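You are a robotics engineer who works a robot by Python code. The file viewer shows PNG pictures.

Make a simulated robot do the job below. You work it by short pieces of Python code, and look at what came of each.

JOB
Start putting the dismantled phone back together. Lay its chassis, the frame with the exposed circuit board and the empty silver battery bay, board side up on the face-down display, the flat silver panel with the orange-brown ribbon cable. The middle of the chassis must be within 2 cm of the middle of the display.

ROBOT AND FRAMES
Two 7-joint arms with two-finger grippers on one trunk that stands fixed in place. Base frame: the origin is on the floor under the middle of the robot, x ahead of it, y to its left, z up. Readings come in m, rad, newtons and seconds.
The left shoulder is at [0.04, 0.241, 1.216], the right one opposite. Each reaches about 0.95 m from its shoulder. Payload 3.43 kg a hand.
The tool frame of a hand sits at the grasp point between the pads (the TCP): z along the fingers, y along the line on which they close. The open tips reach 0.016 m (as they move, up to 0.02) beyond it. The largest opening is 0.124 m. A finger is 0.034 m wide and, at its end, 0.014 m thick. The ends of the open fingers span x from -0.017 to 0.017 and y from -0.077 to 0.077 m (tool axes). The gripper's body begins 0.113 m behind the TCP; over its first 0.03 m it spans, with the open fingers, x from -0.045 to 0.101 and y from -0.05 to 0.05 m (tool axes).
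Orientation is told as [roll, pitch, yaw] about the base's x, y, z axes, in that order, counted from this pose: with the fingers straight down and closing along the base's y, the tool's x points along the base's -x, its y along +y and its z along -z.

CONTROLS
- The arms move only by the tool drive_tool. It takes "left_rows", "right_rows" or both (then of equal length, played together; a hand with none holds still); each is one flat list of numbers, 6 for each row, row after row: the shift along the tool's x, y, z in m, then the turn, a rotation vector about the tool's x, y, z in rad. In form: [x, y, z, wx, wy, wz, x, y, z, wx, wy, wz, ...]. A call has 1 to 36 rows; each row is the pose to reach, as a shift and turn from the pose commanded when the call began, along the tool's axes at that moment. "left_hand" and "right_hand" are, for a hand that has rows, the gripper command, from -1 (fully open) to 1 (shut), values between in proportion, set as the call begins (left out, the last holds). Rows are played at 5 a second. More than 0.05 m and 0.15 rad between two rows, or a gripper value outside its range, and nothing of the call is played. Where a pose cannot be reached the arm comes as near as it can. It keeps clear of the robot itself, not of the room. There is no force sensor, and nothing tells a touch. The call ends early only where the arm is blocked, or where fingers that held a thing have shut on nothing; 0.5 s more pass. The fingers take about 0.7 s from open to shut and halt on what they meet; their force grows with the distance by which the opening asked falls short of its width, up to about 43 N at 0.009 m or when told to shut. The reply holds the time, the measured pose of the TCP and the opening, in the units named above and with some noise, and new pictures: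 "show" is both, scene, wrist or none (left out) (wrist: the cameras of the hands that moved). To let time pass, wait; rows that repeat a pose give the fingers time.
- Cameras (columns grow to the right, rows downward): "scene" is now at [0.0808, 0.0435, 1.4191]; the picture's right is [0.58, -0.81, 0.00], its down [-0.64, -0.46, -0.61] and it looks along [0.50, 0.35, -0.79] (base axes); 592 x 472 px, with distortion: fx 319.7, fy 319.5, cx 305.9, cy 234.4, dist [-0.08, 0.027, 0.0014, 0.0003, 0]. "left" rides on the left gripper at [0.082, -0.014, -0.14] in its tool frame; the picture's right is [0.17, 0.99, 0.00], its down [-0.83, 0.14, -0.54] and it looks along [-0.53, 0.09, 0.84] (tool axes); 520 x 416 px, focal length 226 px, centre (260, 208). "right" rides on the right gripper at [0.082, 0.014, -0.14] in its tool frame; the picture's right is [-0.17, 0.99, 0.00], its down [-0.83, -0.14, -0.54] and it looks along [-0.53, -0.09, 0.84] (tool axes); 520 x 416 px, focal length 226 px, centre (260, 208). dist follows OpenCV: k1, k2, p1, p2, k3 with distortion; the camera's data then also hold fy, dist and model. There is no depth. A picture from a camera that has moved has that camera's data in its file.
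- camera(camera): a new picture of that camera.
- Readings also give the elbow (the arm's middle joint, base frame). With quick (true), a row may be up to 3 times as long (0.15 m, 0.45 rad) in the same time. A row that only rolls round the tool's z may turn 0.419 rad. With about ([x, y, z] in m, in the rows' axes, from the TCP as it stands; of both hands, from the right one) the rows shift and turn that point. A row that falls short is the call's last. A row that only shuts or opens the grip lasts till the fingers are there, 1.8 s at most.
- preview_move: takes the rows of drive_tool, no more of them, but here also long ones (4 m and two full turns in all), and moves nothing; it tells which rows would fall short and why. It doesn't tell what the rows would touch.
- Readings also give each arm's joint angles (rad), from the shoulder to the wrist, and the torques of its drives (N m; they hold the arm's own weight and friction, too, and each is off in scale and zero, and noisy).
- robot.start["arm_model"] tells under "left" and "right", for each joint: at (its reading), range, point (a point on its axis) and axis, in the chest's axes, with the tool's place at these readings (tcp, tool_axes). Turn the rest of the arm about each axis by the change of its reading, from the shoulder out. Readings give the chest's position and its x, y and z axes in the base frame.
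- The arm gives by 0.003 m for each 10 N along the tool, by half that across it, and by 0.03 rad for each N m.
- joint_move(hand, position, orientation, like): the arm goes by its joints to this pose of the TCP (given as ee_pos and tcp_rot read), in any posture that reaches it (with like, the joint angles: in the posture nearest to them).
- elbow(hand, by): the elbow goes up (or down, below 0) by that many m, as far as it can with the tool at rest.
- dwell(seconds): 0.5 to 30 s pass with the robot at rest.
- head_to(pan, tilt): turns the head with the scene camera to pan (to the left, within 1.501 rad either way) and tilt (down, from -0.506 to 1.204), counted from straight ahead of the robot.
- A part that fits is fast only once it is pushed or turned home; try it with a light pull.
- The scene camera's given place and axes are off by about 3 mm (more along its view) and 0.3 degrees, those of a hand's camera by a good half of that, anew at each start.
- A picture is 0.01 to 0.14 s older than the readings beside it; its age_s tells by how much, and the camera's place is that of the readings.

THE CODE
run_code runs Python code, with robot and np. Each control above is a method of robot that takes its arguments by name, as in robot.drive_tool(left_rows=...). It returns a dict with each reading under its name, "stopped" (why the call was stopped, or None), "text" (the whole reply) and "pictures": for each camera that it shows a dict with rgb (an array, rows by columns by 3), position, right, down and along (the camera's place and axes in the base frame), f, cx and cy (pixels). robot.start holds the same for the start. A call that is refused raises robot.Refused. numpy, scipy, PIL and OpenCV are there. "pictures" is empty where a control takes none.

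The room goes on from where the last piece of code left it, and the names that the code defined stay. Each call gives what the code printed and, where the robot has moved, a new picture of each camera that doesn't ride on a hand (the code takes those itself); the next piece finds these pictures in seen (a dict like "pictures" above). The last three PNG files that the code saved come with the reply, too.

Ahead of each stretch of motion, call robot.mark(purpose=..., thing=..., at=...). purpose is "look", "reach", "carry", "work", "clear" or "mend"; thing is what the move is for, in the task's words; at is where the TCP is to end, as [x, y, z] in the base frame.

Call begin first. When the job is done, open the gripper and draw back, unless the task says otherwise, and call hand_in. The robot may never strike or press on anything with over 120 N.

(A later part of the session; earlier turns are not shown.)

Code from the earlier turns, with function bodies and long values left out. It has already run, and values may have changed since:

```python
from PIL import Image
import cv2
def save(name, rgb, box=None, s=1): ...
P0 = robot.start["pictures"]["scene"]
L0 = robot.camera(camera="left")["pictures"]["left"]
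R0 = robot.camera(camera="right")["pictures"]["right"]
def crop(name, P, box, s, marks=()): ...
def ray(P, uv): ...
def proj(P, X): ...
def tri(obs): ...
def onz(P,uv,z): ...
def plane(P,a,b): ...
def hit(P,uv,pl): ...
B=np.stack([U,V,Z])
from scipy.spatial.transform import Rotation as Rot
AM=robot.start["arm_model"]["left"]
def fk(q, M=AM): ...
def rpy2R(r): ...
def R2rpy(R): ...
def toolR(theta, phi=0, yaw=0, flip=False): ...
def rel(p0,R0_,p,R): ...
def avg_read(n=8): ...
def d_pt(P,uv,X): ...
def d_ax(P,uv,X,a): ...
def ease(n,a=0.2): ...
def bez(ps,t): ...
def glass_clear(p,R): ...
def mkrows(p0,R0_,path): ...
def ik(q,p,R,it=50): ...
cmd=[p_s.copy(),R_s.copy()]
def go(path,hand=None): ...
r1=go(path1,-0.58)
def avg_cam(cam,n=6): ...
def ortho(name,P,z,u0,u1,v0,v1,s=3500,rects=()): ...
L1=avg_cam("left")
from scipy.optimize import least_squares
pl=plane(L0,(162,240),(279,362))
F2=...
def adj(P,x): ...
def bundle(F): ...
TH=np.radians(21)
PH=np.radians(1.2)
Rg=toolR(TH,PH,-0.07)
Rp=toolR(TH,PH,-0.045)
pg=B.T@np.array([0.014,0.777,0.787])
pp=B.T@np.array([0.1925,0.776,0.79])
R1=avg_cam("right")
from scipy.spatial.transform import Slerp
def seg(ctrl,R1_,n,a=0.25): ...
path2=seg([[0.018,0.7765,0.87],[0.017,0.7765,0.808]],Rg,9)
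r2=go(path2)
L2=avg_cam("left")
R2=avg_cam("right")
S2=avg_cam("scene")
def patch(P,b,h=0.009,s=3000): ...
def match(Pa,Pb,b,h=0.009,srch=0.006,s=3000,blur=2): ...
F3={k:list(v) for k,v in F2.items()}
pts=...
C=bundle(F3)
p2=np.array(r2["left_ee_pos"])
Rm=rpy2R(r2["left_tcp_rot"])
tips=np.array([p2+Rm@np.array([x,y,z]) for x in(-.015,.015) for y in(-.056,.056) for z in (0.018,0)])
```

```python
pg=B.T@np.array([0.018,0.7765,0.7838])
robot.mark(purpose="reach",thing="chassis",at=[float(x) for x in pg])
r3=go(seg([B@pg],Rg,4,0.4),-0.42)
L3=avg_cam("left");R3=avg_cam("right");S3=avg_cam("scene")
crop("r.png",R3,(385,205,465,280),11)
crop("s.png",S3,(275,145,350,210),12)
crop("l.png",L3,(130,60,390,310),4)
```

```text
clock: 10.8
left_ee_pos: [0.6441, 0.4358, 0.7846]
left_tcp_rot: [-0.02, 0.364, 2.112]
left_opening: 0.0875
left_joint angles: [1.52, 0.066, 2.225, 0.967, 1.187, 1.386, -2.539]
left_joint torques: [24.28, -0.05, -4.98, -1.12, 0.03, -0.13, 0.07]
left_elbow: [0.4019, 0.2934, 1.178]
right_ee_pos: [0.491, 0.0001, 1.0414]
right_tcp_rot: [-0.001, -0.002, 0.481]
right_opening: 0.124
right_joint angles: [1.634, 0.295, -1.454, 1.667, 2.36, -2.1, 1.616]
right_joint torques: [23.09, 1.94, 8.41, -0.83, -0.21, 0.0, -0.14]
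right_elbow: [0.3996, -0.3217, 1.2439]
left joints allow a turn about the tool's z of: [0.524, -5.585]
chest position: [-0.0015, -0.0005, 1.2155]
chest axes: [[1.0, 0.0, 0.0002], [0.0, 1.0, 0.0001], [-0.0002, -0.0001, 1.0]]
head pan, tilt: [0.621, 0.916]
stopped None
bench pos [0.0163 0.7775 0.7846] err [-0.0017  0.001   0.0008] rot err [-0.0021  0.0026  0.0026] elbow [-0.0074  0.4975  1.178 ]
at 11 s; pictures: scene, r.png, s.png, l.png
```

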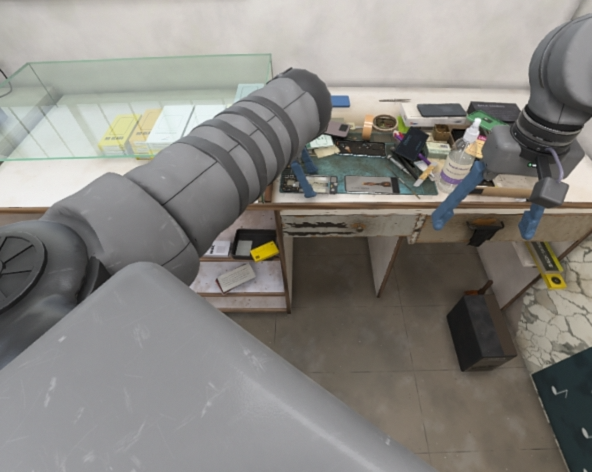

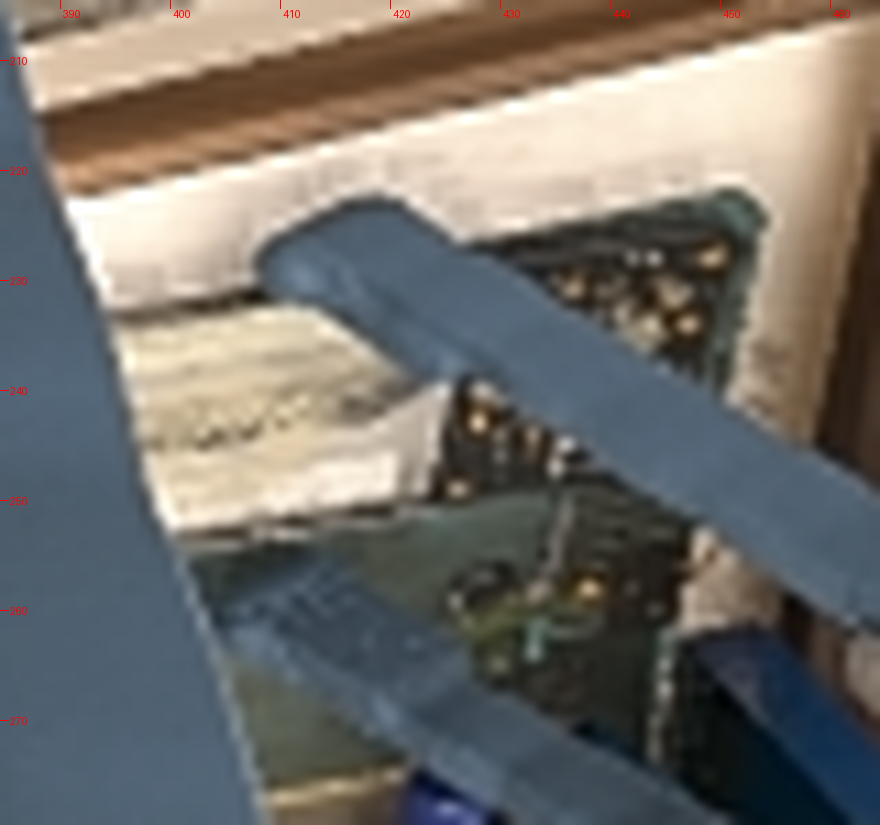

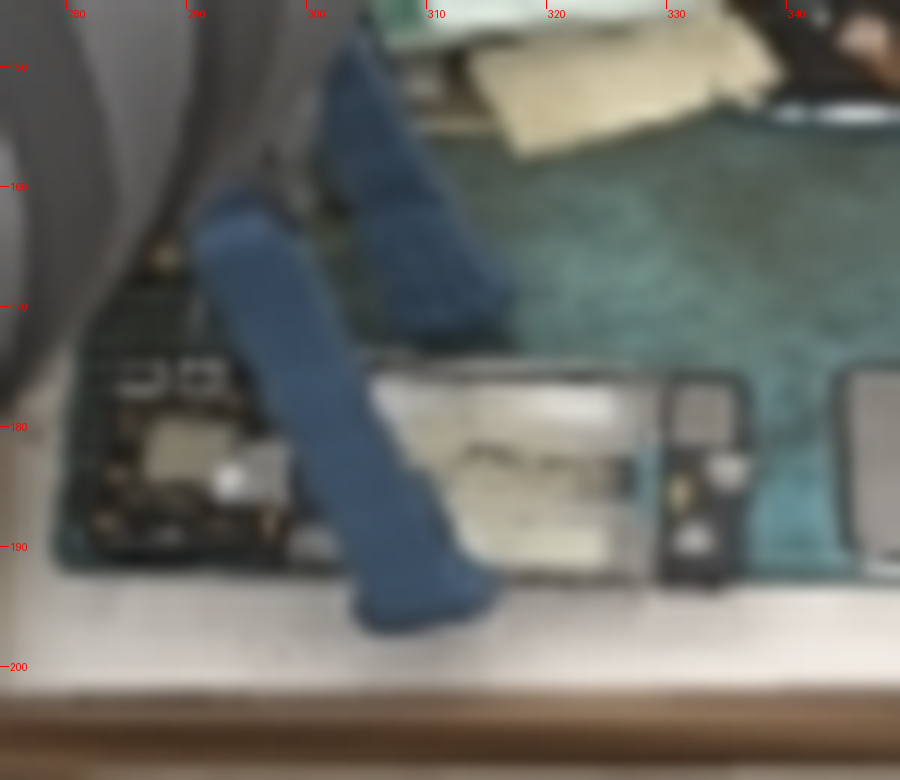

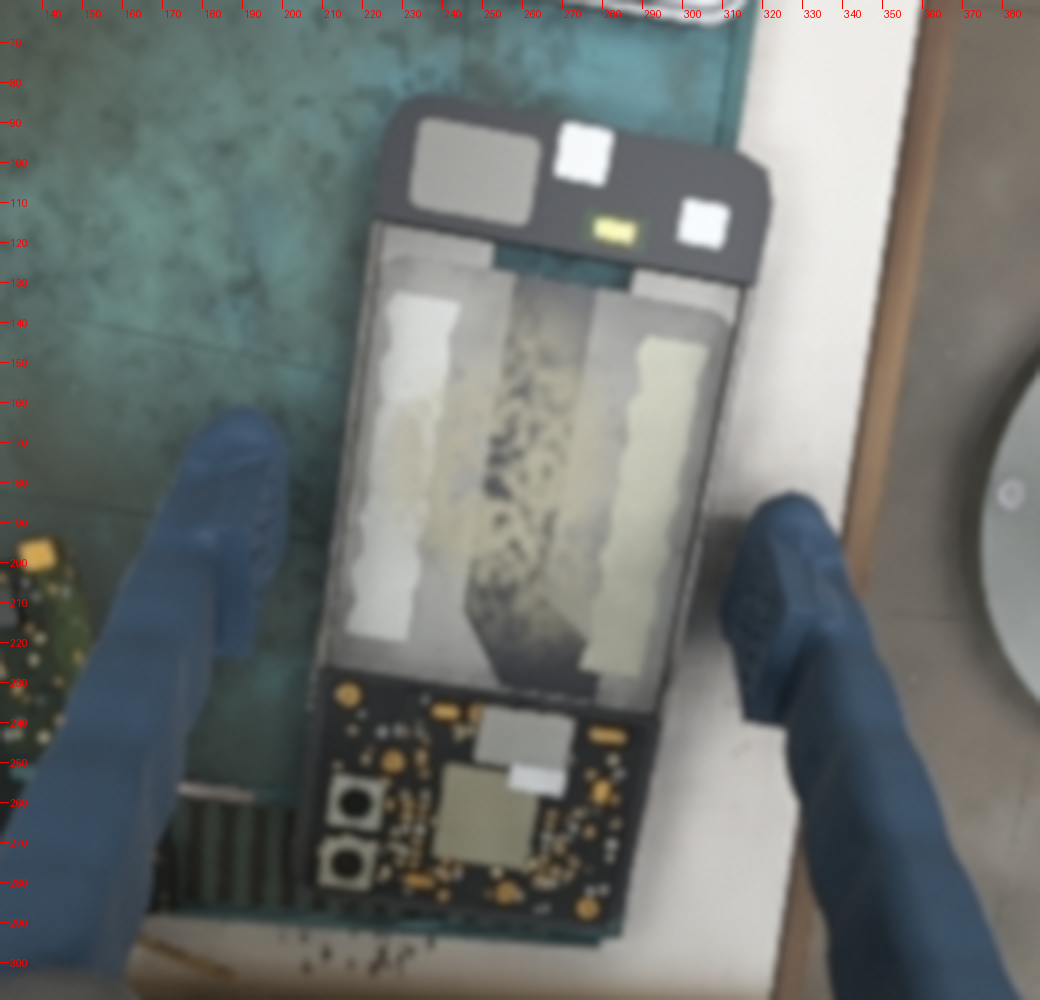

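```python
pg=B.T@np.array([0.0185,0.7762,0.7827])
r4=go([(pg,Rg)]*3,0.0)
L4=avg_cam("left");R4=avg_cam("right");S4=avg_cam("scene")
crop("r.png",R4,(385,205,465,280),11)
crop("s.png",S4,(275,145,350,210),12)
crop("l.png",L4,(130,60,390,310),4)
```

```text
clock: 11.6
left_ee_pos: [0.6444, 0.4356, 0.784]
left_tcp_rot: [-0.027, 0.364, 2.104]
left_opening: 0.0726
left_joint angles: [1.522, 0.066, 2.224, 0.967, 1.189, 1.384, -2.545]
left_joint torques: [22.89, -0.98, -3.89, -0.05, -0.58, 0.28, 0.0]
left_elbow: [0.4041, 0.2893, 1.1776]
right_ee_pos: [0.4912, 0.0002, 1.0413]
right_tcp_rot: [-0.001, -0.002, 0.481]
right_opening: 0.124
right_joint angles: [1.634, 0.295, -1.454, 1.667, 2.36, -2.1, 1.616]
right_joint torques: [22.86, 1.97, 8.99, -0.28, -0.15, -0.03, -0.14]
right_elbow: [0.3996, -0.3217, 1.2439]
left joints allow a turn about the tool's z of: [0.524, -5.585]
chest position: [-0.0014, -0.0004, 1.2155]
chest axes: [[1.0, 0.0, 0.0], [0.0, 1.0, 0.0], [0.0, 0.0, 1.0]]
head pan, tilt: [0.621, 0.916]
stopped None
bench pos [0.0166 0.7776 0.784 ] err [-0.0019  0.0014  0.0013] rot err [ 0.0044  0.0021 -0.0029] elbow [-0.0027  0.497   1.1776]
at 12 s; pictures: scene, r.png, s.png, l.png
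```

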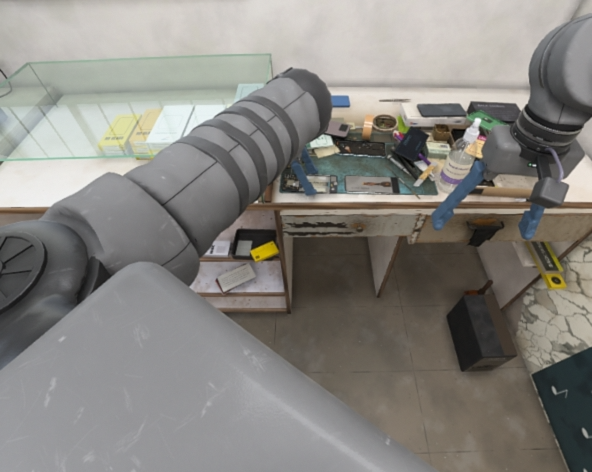

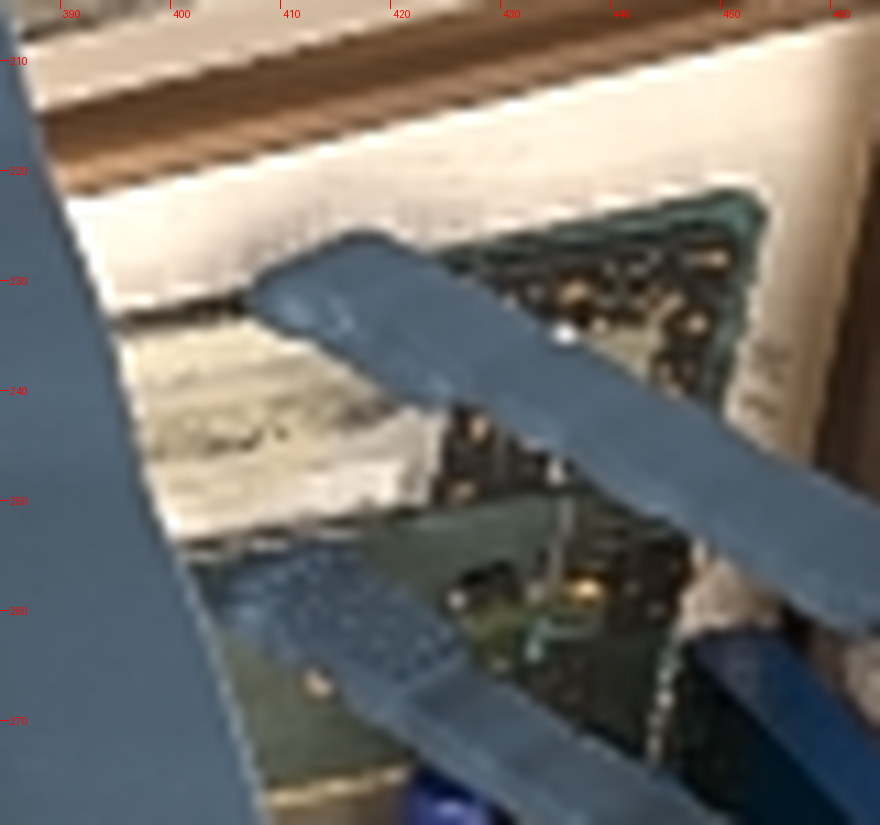

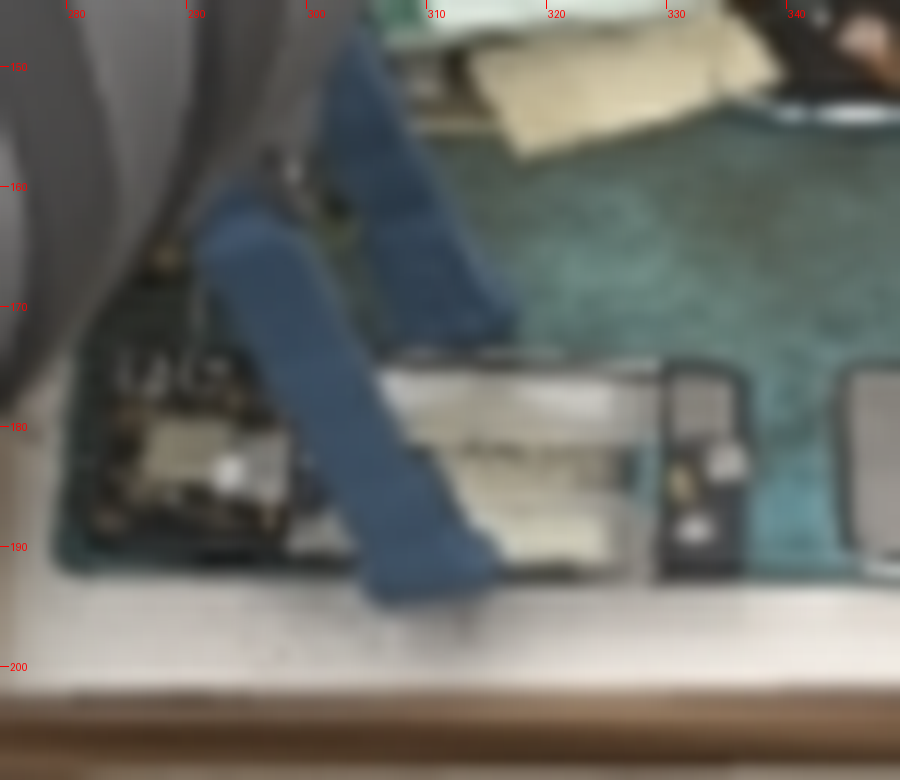

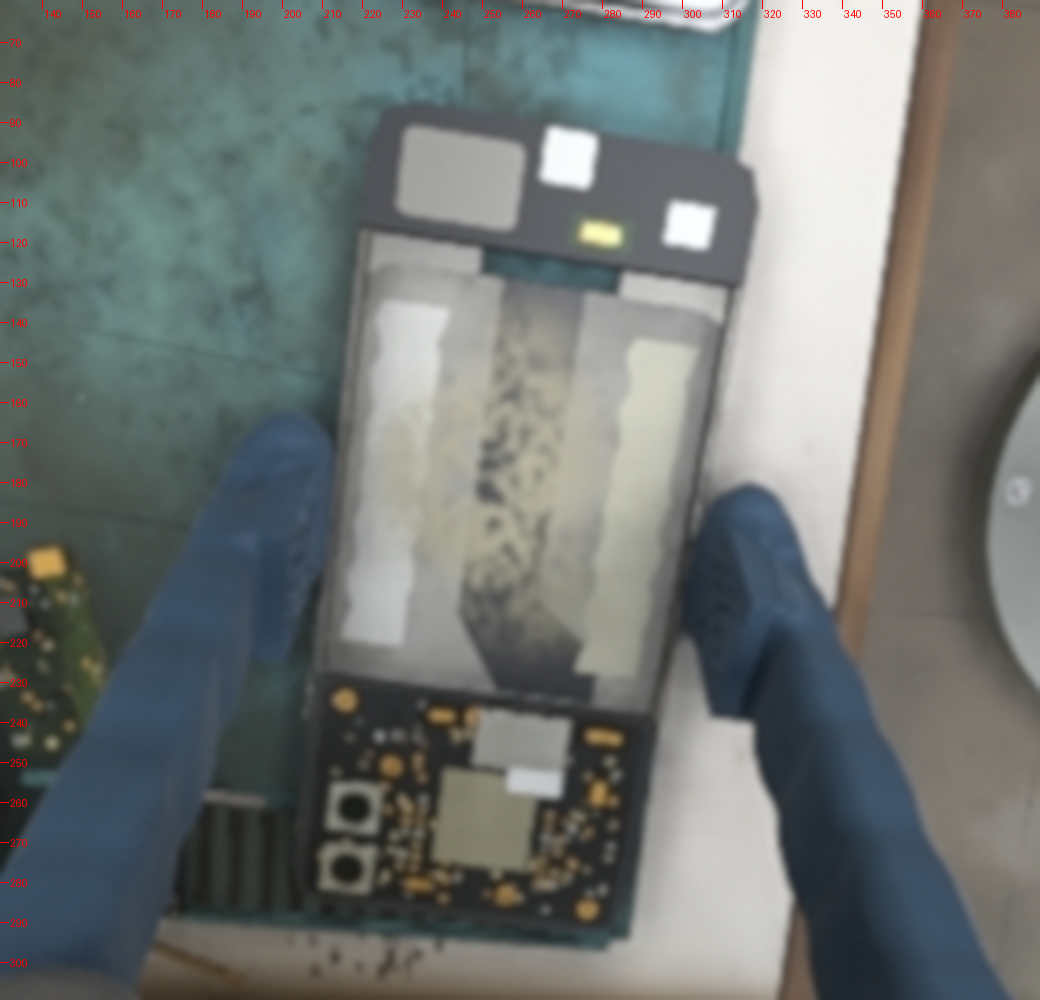

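```python
robot.mark(purpose="carry",thing="chassis",at=[float(x) for x in B.T@np.array([0.196,0.776,0.787])])
r5=go(seg([[0.0185,0.7762,0.81],[0.035,0.776,0.815]],Rg,5,0.35))
L5=avg_cam("left");R5=avg_cam("right");S5=avg_cam("scene")
crop("l.png",L5,(130,0,390,310),4)
crop("s.png",S5,(275,145,410,210),9)
ortho("o1.png",adj(L1,C["l"]),0.7655,0.08,0.32,0.72,0.83,4500,[(0.197,0.7755,0.159,0.072,-0.045)])
ortho("o2.png",adj(S5,C["s"]),0.7655,0.08,0.32,0.72,0.83,4500,[(0.197,0.7755,0.159,0.072,-0.045)])
ortho("o3.png",adj(R5,C["r"]),0.7655,0.08,0.32,0.72,0.83,4500,[(0.197,0.7755,0.159,0.072,-0.045)])
import os
Image.fromarray(np.concatenate([np.array(Image.open(f"o{i}.png")) for i in (1,2,3)])).save("o.png")
for i in (1,2,3): os.remove(f"o{i}.png")
```

```text
clock: 12.9
left_ee_pos: [0.6545, 0.421, 0.8143]
left_tcp_rot: [-0.02, 0.365, 2.102]
left_opening: 0.0726
left_joint angles: [1.576, 0.024, 2.204, 1.007, 1.155, 1.421, -2.531]
left_joint torques: [26.62, -0.67, -5.66, -0.86, 0.09, 0.07, 0.08]
left_elbow: [0.4081, 0.2748, 1.1956]
right_ee_pos: [0.4912, 0.0002, 1.0413]
right_tcp_rot: [-0.001, -0.002, 0.481]
right_opening: 0.124
right_joint angles: [1.634, 0.295, -1.454, 1.667, 2.36, -2.1, 1.616]
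right_joint torques: [22.85, 1.86, 8.67, -0.8, -0.11, -0.05, -0.21]
right_elbow: [0.3996, -0.3217, 1.2439]
left joints allow a turn about the tool's z of: [0.524, -5.585]
chest position: [-0.0013, -0.0005, 1.2155]
chest axes: [[1.0, 0.0, 0.0], [0.0, 1.0, 0.0001], [0.0, -0.0001, 1.0]]
head pan, tilt: [0.621, 0.916]
stopped None
bench pos [0.0344 0.7775 0.8143] err [-0.0006  0.0015 -0.0007] rot err [-0.0021  0.0016 -0.0074] elbow [0.0114 0.4919 1.1956]
at 13 s; pictures: scene, l.png, s.png, o.png
```

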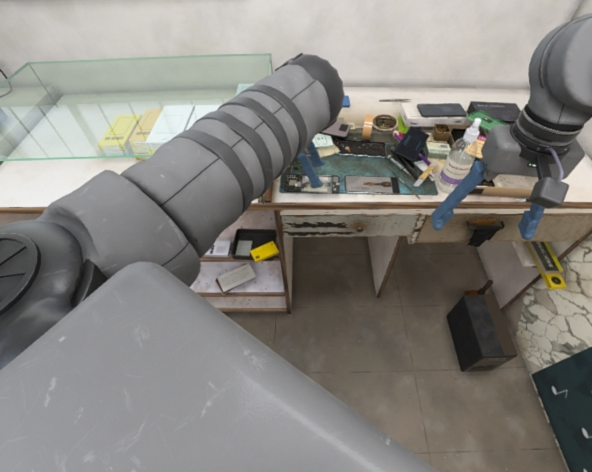

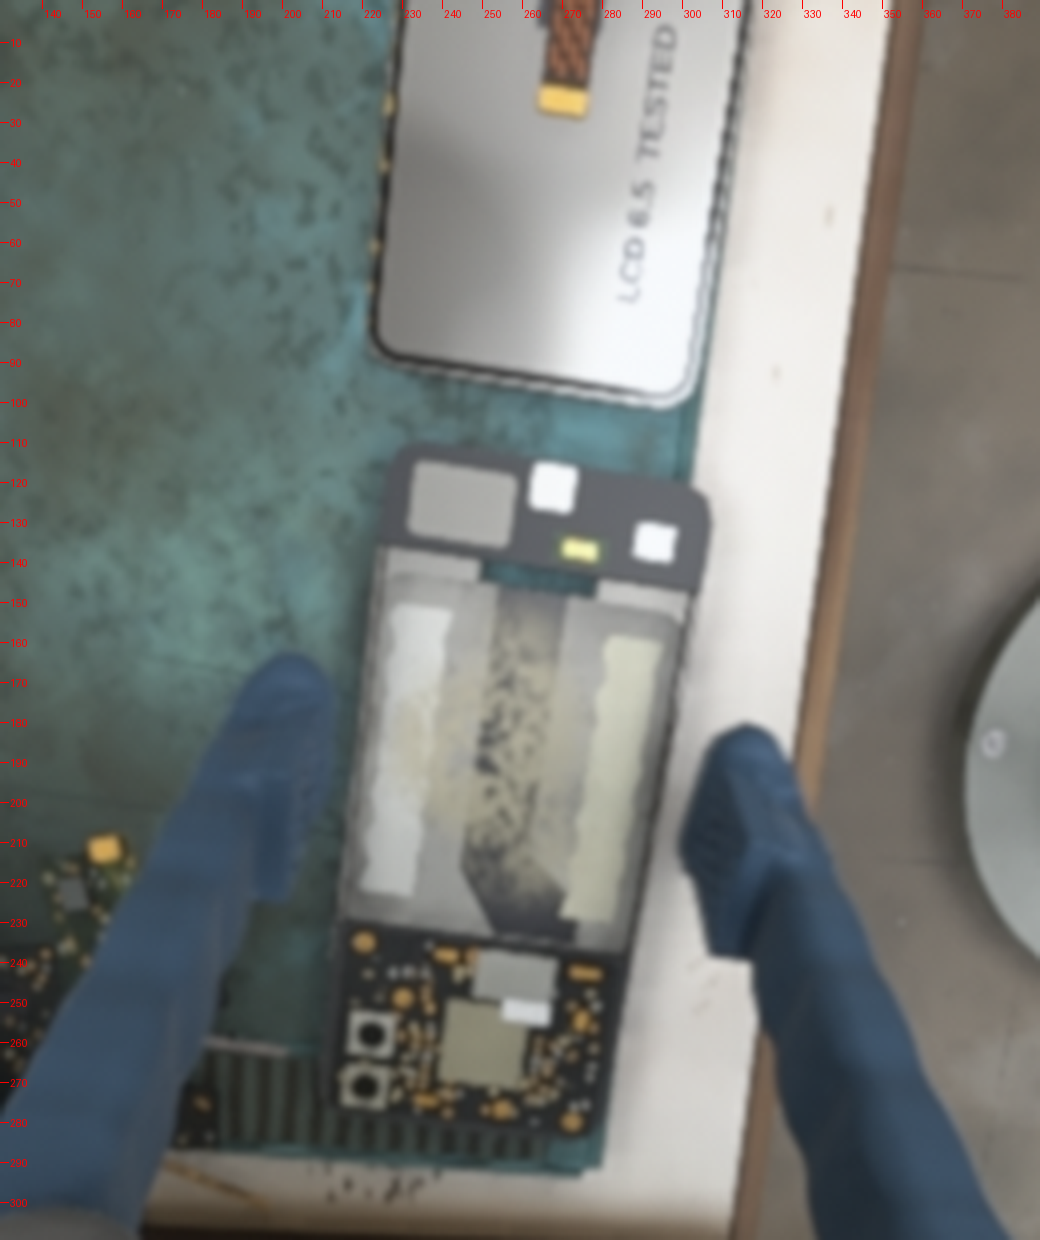

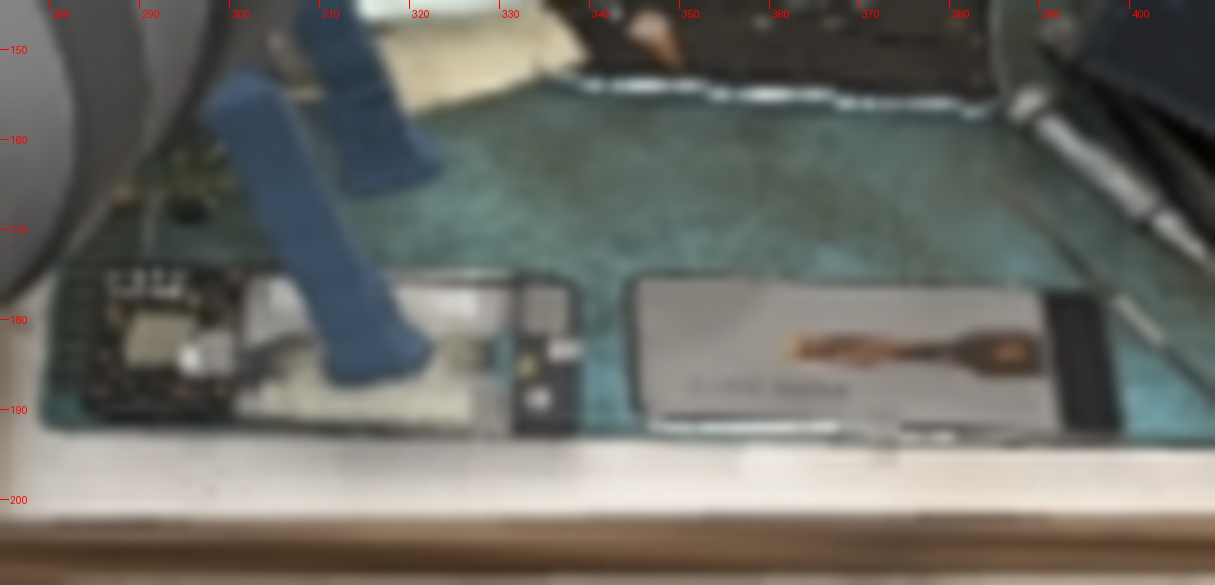

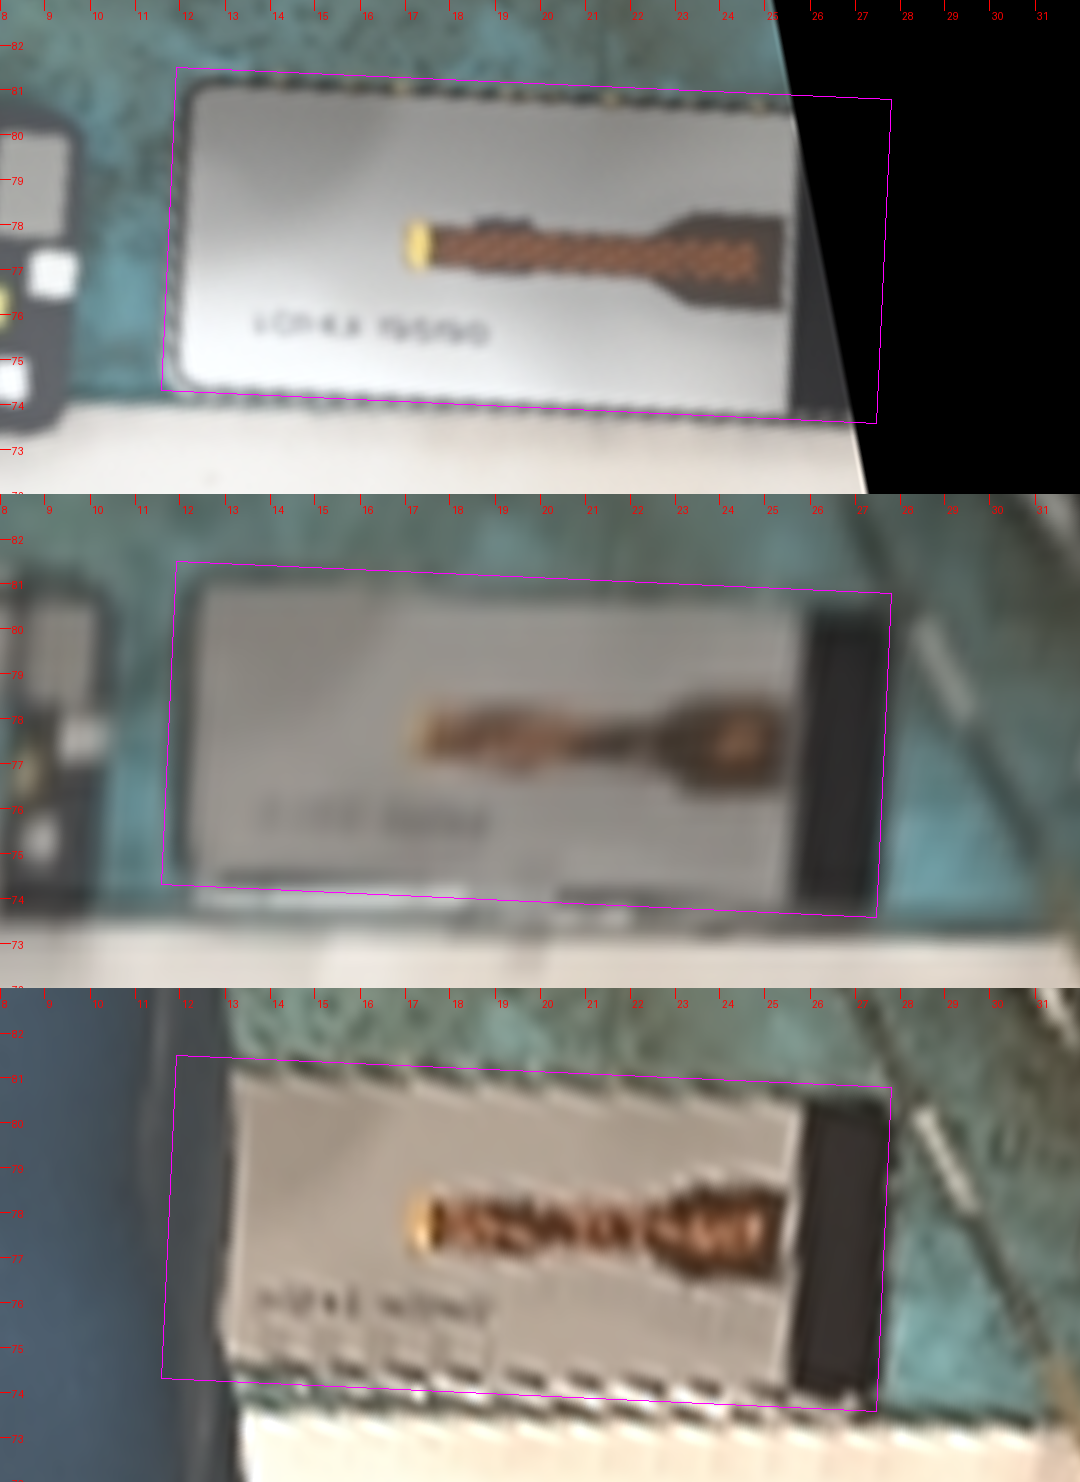

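```python
L5b=avg_cam("left")
a=np.concatenate([P["rgb"][60:310,160:360] for P in (r4["pictures"]["left"],r5["pictures"]["left"],L5b)],1)
save("cmp.png",a,None,2.4)
ortho("o.png",adj(L5b,C["l"]),0.7690,-0.1,0.2,0.69,0.89,4500,[(0.0235,0.7775,0.162,0.072,-0.055)])
ortho("o4.png",adj(L4,C["l"]),0.7680,-0.04,0.08,0.715,0.835,8000);
```

```text
at 13 s; pictures: cmp.png, o.png, o4.png
```

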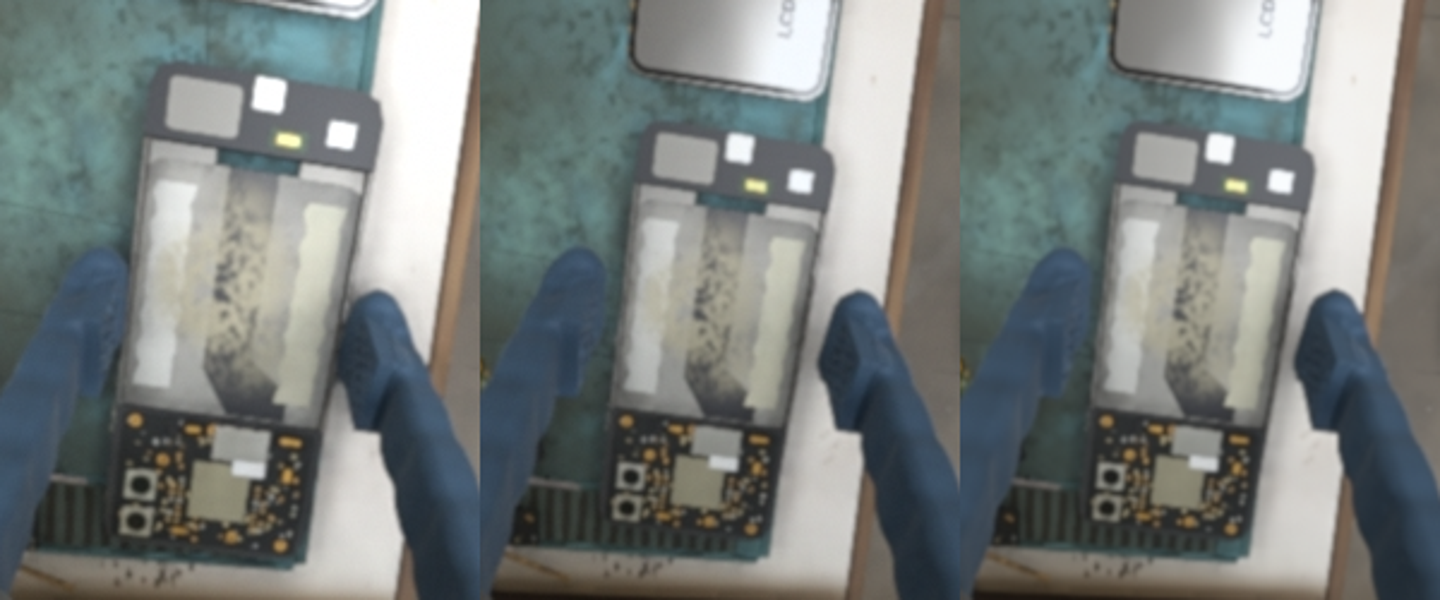

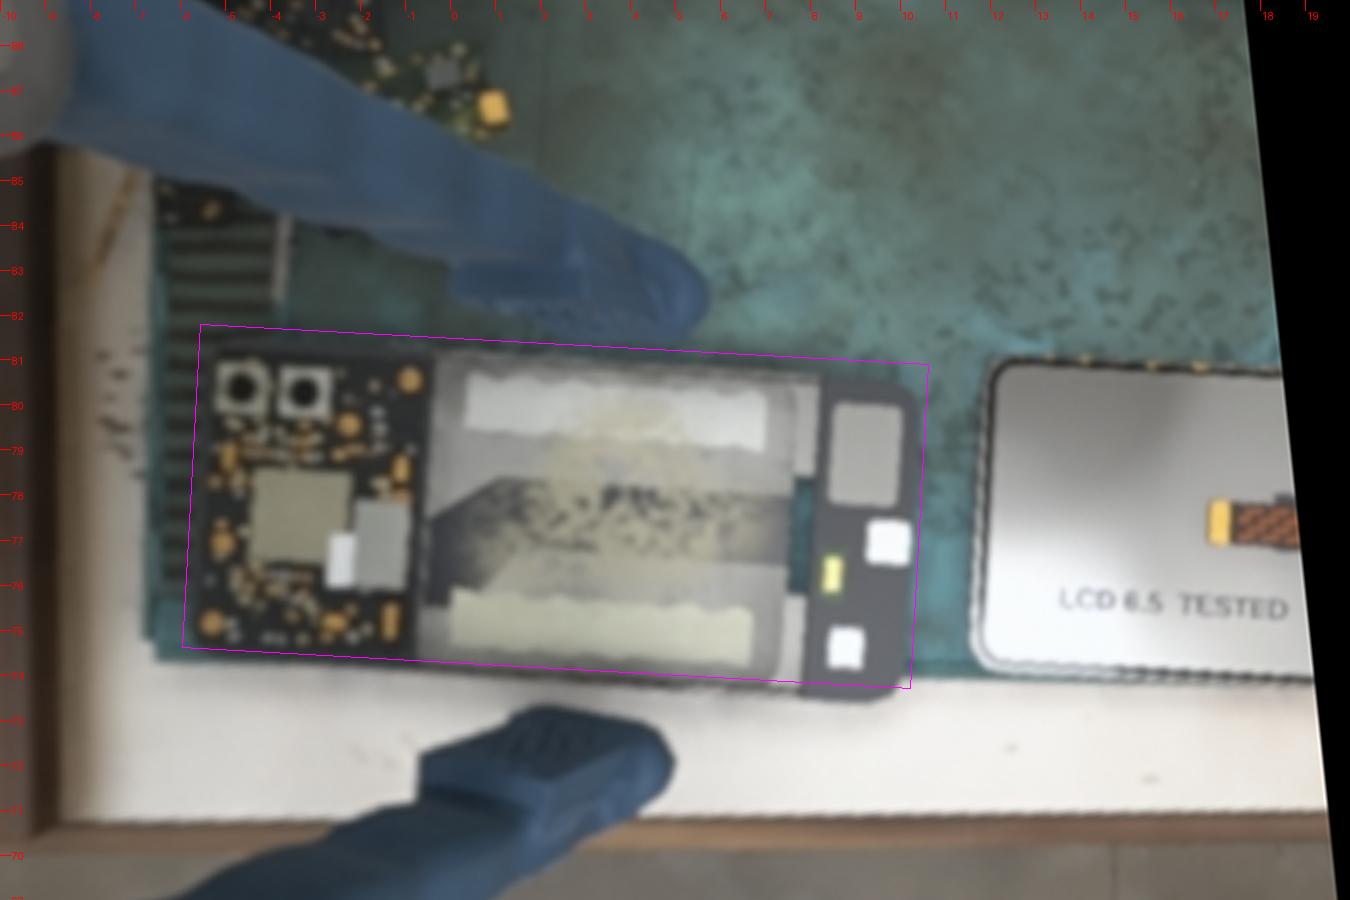

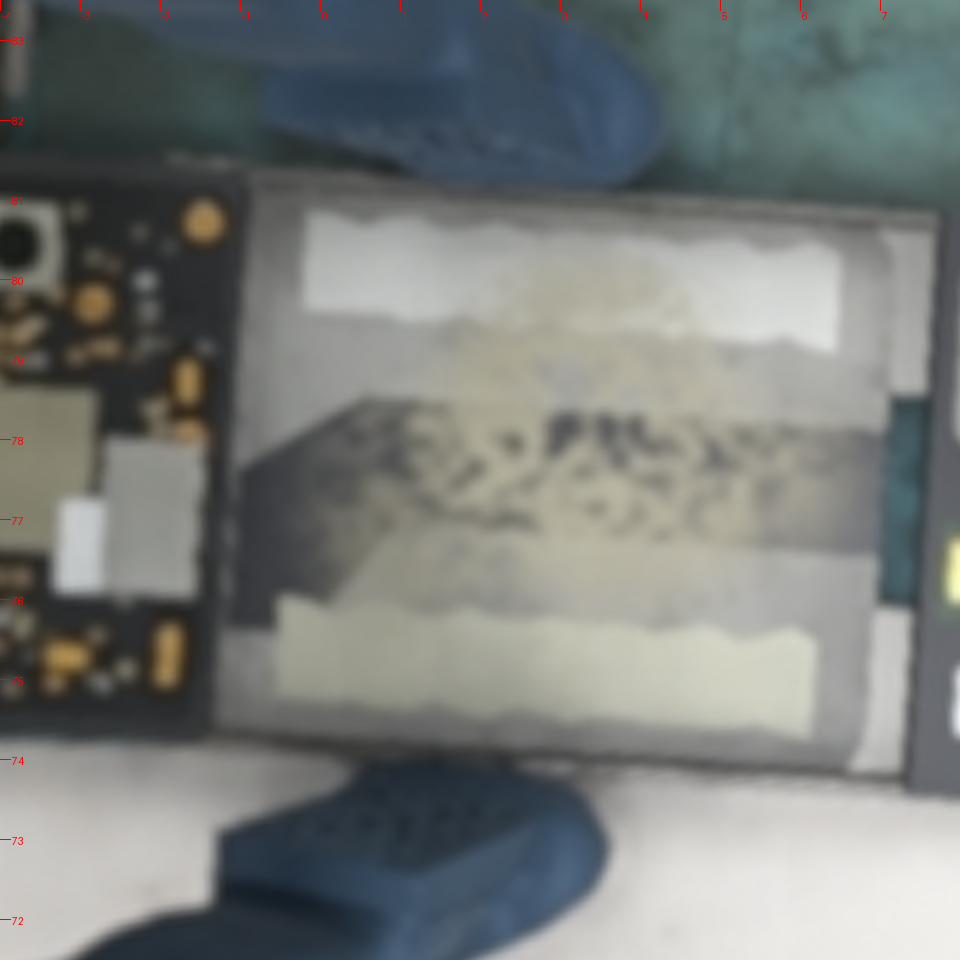

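```python
pg=B.T@np.array([0.0235,0.7762,0.7842]);Rg=toolR(TH,PH,-0.062)
robot.mark(purpose="mend",thing="chassis",at=[float(x) for x in pg])
r6=go(seg([[0.0235,0.7762,0.812],B@pg],Rg,7,0.35),-0.42)
L6=avg_cam("left")
crop("l.png",L6,(130,60,390,310),4)
```

```text
clock: 14.9
left_ee_pos: [0.6472, 0.4289, 0.7848]
left_tcp_rot: [-0.023, 0.364, 2.114]
left_opening: 0.0882
left_joint angles: [1.518, 0.054, 2.218, 0.97, 1.197, 1.384, -2.532]
left_joint torques: [25.44, -0.59, -4.47, -0.88, -0.01, 0.04, 0.04]
left_elbow: [0.4035, 0.2874, 1.1769]
right_ee_pos: [0.4912, 0.0001, 1.0413]
right_tcp_rot: [-0.001, -0.002, 0.481]
right_opening: 0.124
right_joint angles: [1.634, 0.295, -1.454, 1.667, 2.36, -2.1, 1.616]
right_joint torques: [22.85, 1.44, 8.52, -0.51, -0.19, -0.08, -0.16]
right_elbow: [0.3996, -0.3217, 1.2439]
left joints allow a turn about the tool's z of: [0.524, -5.585]
chest position: [-0.0014, -0.0005, 1.2155]
chest axes: [[1.0, 0.0, 0.0001], [0.0, 1.0, 0.0], [-0.0001, 0.0, 1.0]]
head pan, tilt: [0.621, 0.916]
stopped None
bench pos [0.0237 0.7761 0.7848] err [ 0.0002 -0.0001  0.0006] rot err [ 0.0007  0.0024 -0.0024] elbow [-0.0015  0.4954  1.1769]
at 15 s; pictures: scene, l.png
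```

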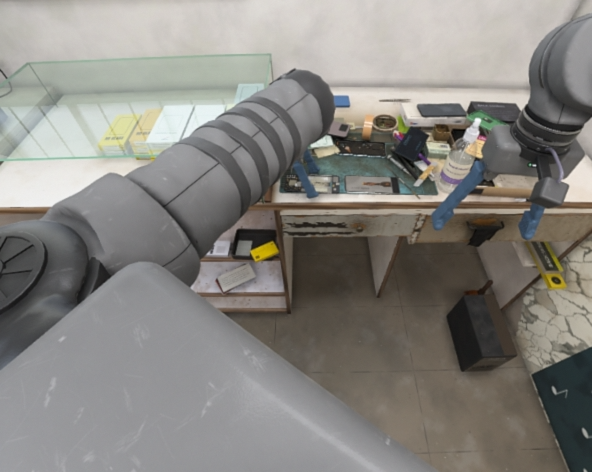

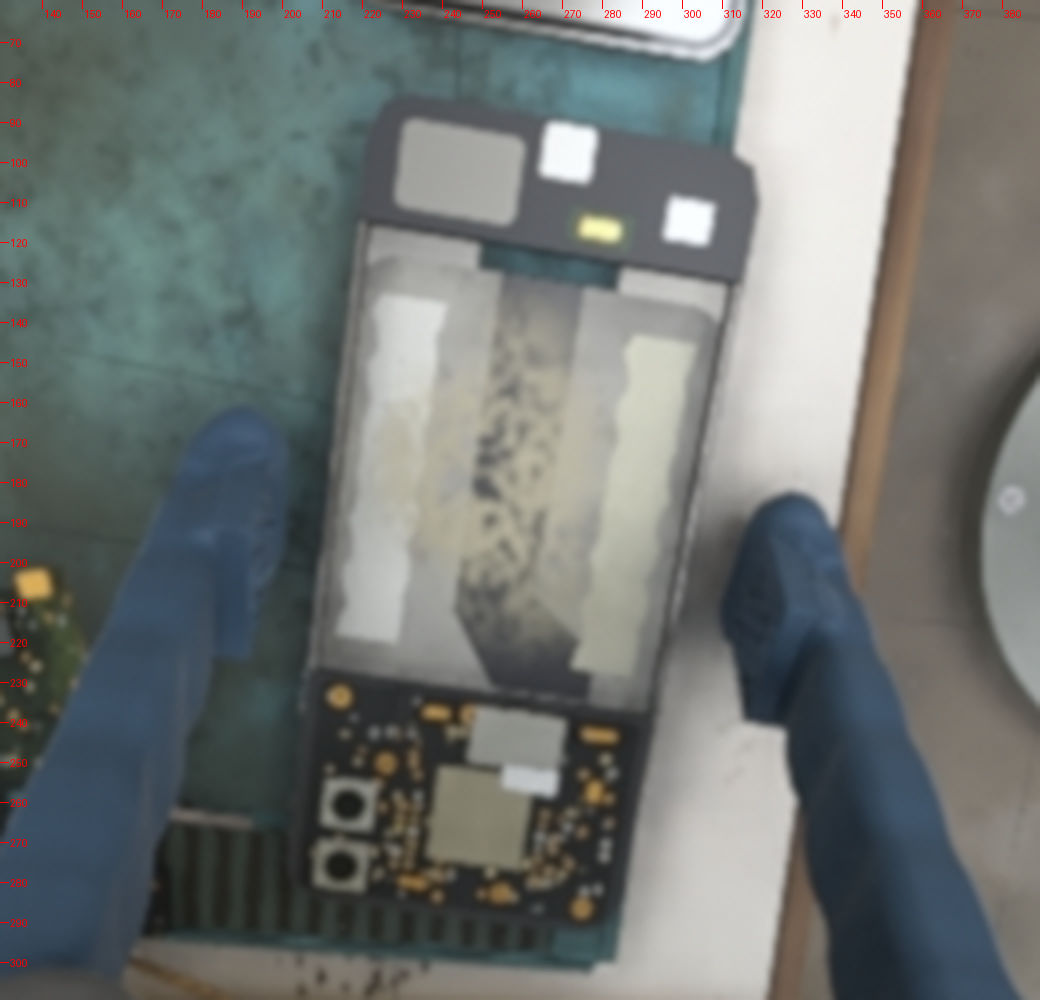

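```python
robot.mark(purpose="reach",thing="chassis",at=[float(x) for x in pg])
r7=robot.drive_tool(left_rows=[0.0]*6,left_hand=1.0,show="both")
print(r7["text"])
L7=avg_cam("left");R7=avg_cam("right");S7=avg_cam("scene")
crop("l.png",L7,(130,60,390,310),4)
crop("r.png",R7,(385,205,465,280),11)
```

```text
clock: 16.5
left_ee_pos: [0.6472, 0.4287, 0.7853]
left_tcp_rot: [-0.028, 0.363, 2.109]
left_opening: 0.073
left_joint angles: [1.522, 0.051, 2.218, 0.979, 1.203, 1.379, -2.538]
left_joint torques: [24.24, 0.11, -4.51, -0.94, -0.18, 0.14, 0.09]
left_elbow: [0.4024, 0.2814, 1.1776]
right_ee_pos: [0.4911, 0.0001, 1.0413]
right_tcp_rot: [-0.001, -0.002, 0.481]
right_opening: 0.124
right_joint angles: [1.634, 0.295, -1.454, 1.667, 2.36, -2.1, 1.616]
right_joint torques: [22.81, 1.51, 8.09, -1.21, -0.23, -0.01, -0.14]
right_elbow: [0.3996, -0.3217, 1.2439]
left joints allow a turn about the tool's z of: [0.524, -5.585]
chest position: [-0.0014, -0.0005, 1.2155]
chest axes: [[1.0, 0.0, 0.0001], [0.0, 1.0, 0.0001], [-0.0001, -0.0001, 1.0]]
head pan, tilt: [0.621, 0.916]
at 17 s; pictures: scene, l.png, r.png
```

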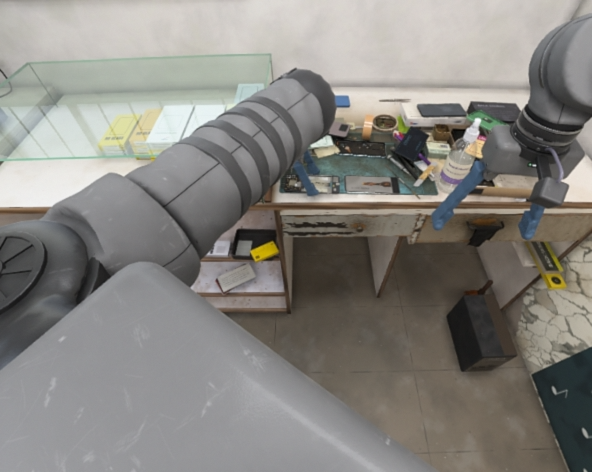

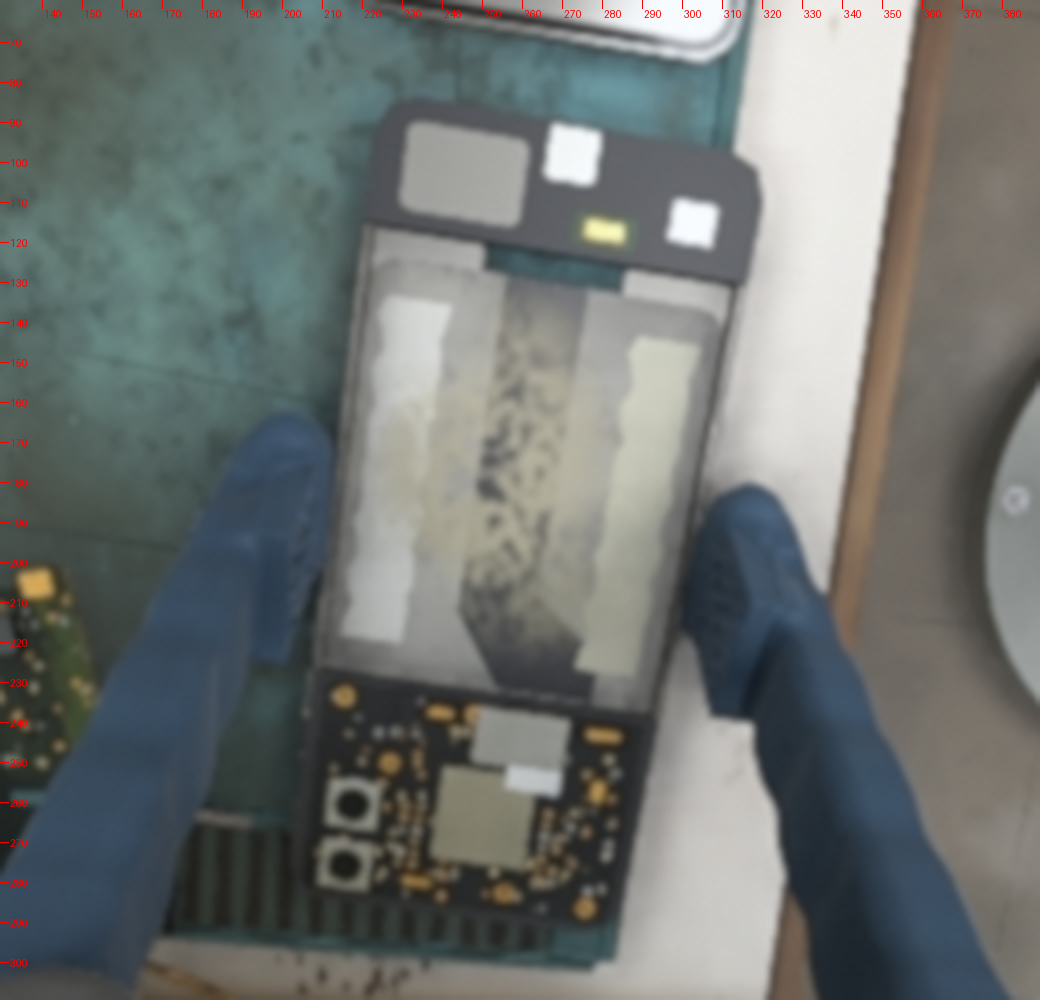

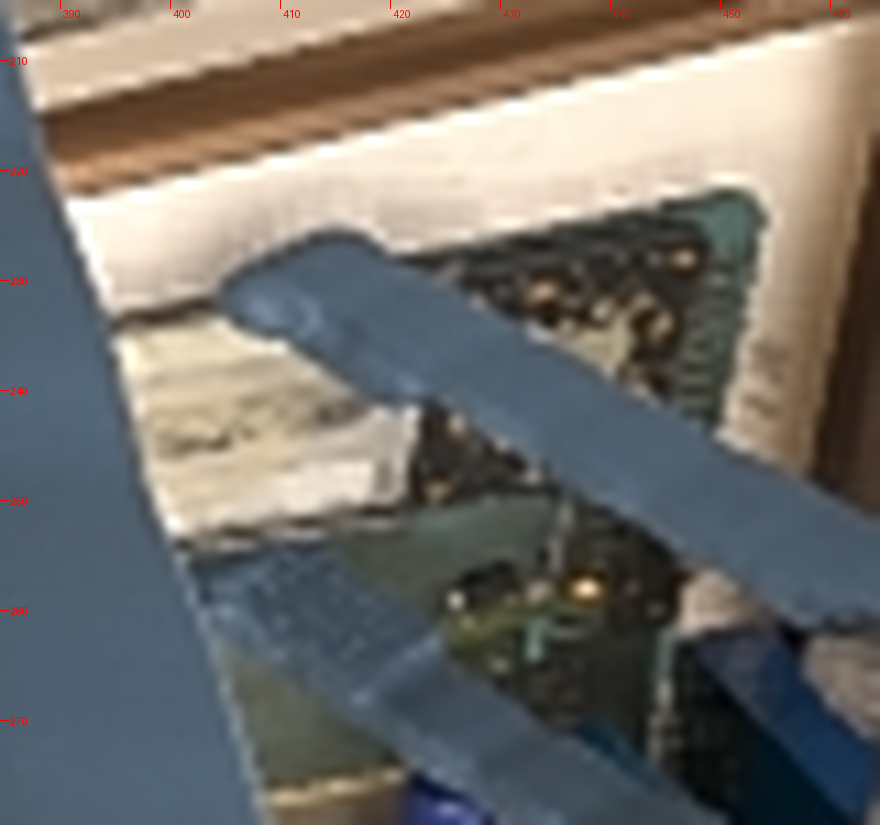

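```python
def track(Pa,Pb,pts=((280,117),(303,115),(245,102),(215,233),(276,286),(263,254),(258,180)),h=9,s=25):
    out=[]
    for x,y in pts:
        A=cv2.resize(Pa["rgb"][y-h:y+h+1,x-h:x+h+1],None,fx=5,fy=5,interpolation=cv2.INTER_CUBIC)
        Bb=cv2.resize(Pb["rgb"][y-h-s:y+h+s+1,x-h-s:x+h+s+1],None,fx=5,fy=5,interpolation=cv2.INTER_CUBIC)
        _,mx,_,l=cv2.minMaxLoc(cv2.matchTemplate(Bb,A,cv2.TM_CCOEFF_NORMED))
        out.append((round(l[0]/5-s,1),round(l[1]/5-s,1),round(mx,2)))
    return out
robot.mark(purpose="carry",thing="chassis",at=[float(x) for x in B.T@np.array([0.196,0.775,0.788])])
r8=go(seg([B@pg+np.array([0,0,0.0095])],Rg,4,0.4))
L8=avg_cam("left");R8=avg_cam("right")
print(track(L7,L8))
crop("l.png",L8,(130,60,390,310),4)
crop("r.png",R8,(385,205,465,280),11)
```

```text
clock: 18.0
left_ee_pos: [0.6456, 0.4287, 0.7934]
left_tcp_rot: [-0.026, 0.366, 2.112]
left_opening: 0.073
left_joint angles: [1.541, 0.044, 2.215, 1.0, 1.192, 1.391, -2.545]
left_joint torques: [26.91, -0.71, -5.49, -1.11, -0.02, 0.29, -0.01]
left_elbow: [0.4045, 0.2816, 1.1831]
right_ee_pos: [0.4912, 0.0002, 1.0413]
right_tcp_rot: [-0.001, -0.002, 0.481]
right_opening: 0.124
right_joint angles: [1.634, 0.295, -1.454, 1.667, 2.36, -2.1, 1.616]
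right_joint torques: [22.54, 2.09, 8.63, -0.76, -0.13, -0.07, -0.09]
right_elbow: [0.3996, -0.3217, 1.2439]
left joints allow a turn about the tool's z of: [0.524, -5.585]
chest position: [-0.0013, -0.0004, 1.2155]
chest axes: [[1.0, 0.0, 0.0], [0.0, 1.0, 0.0], [0.0, 0.0, 1.0]]
head pan, tilt: [0.621, 0.916]
stopped None
bench pos [0.023  0.7746 0.7934] err [-0.0005 -0.0016 -0.0003] rot err [ 0.0034  0.0002 -0.0033] elbow [0.0038 0.4929 1.1831]
[(0.0, 0.0, 0.98), (0.0, 0.0, 1.0), (0.0, 0.0, 0.98), (0.0, 0.0, 1.0), (-0.2, -0.4, 0.86), (0.0, 0.0, 1.0), (0.0, 0.0, 1.0)]
at 18 s; pictures: scene, l.png, r.png
```

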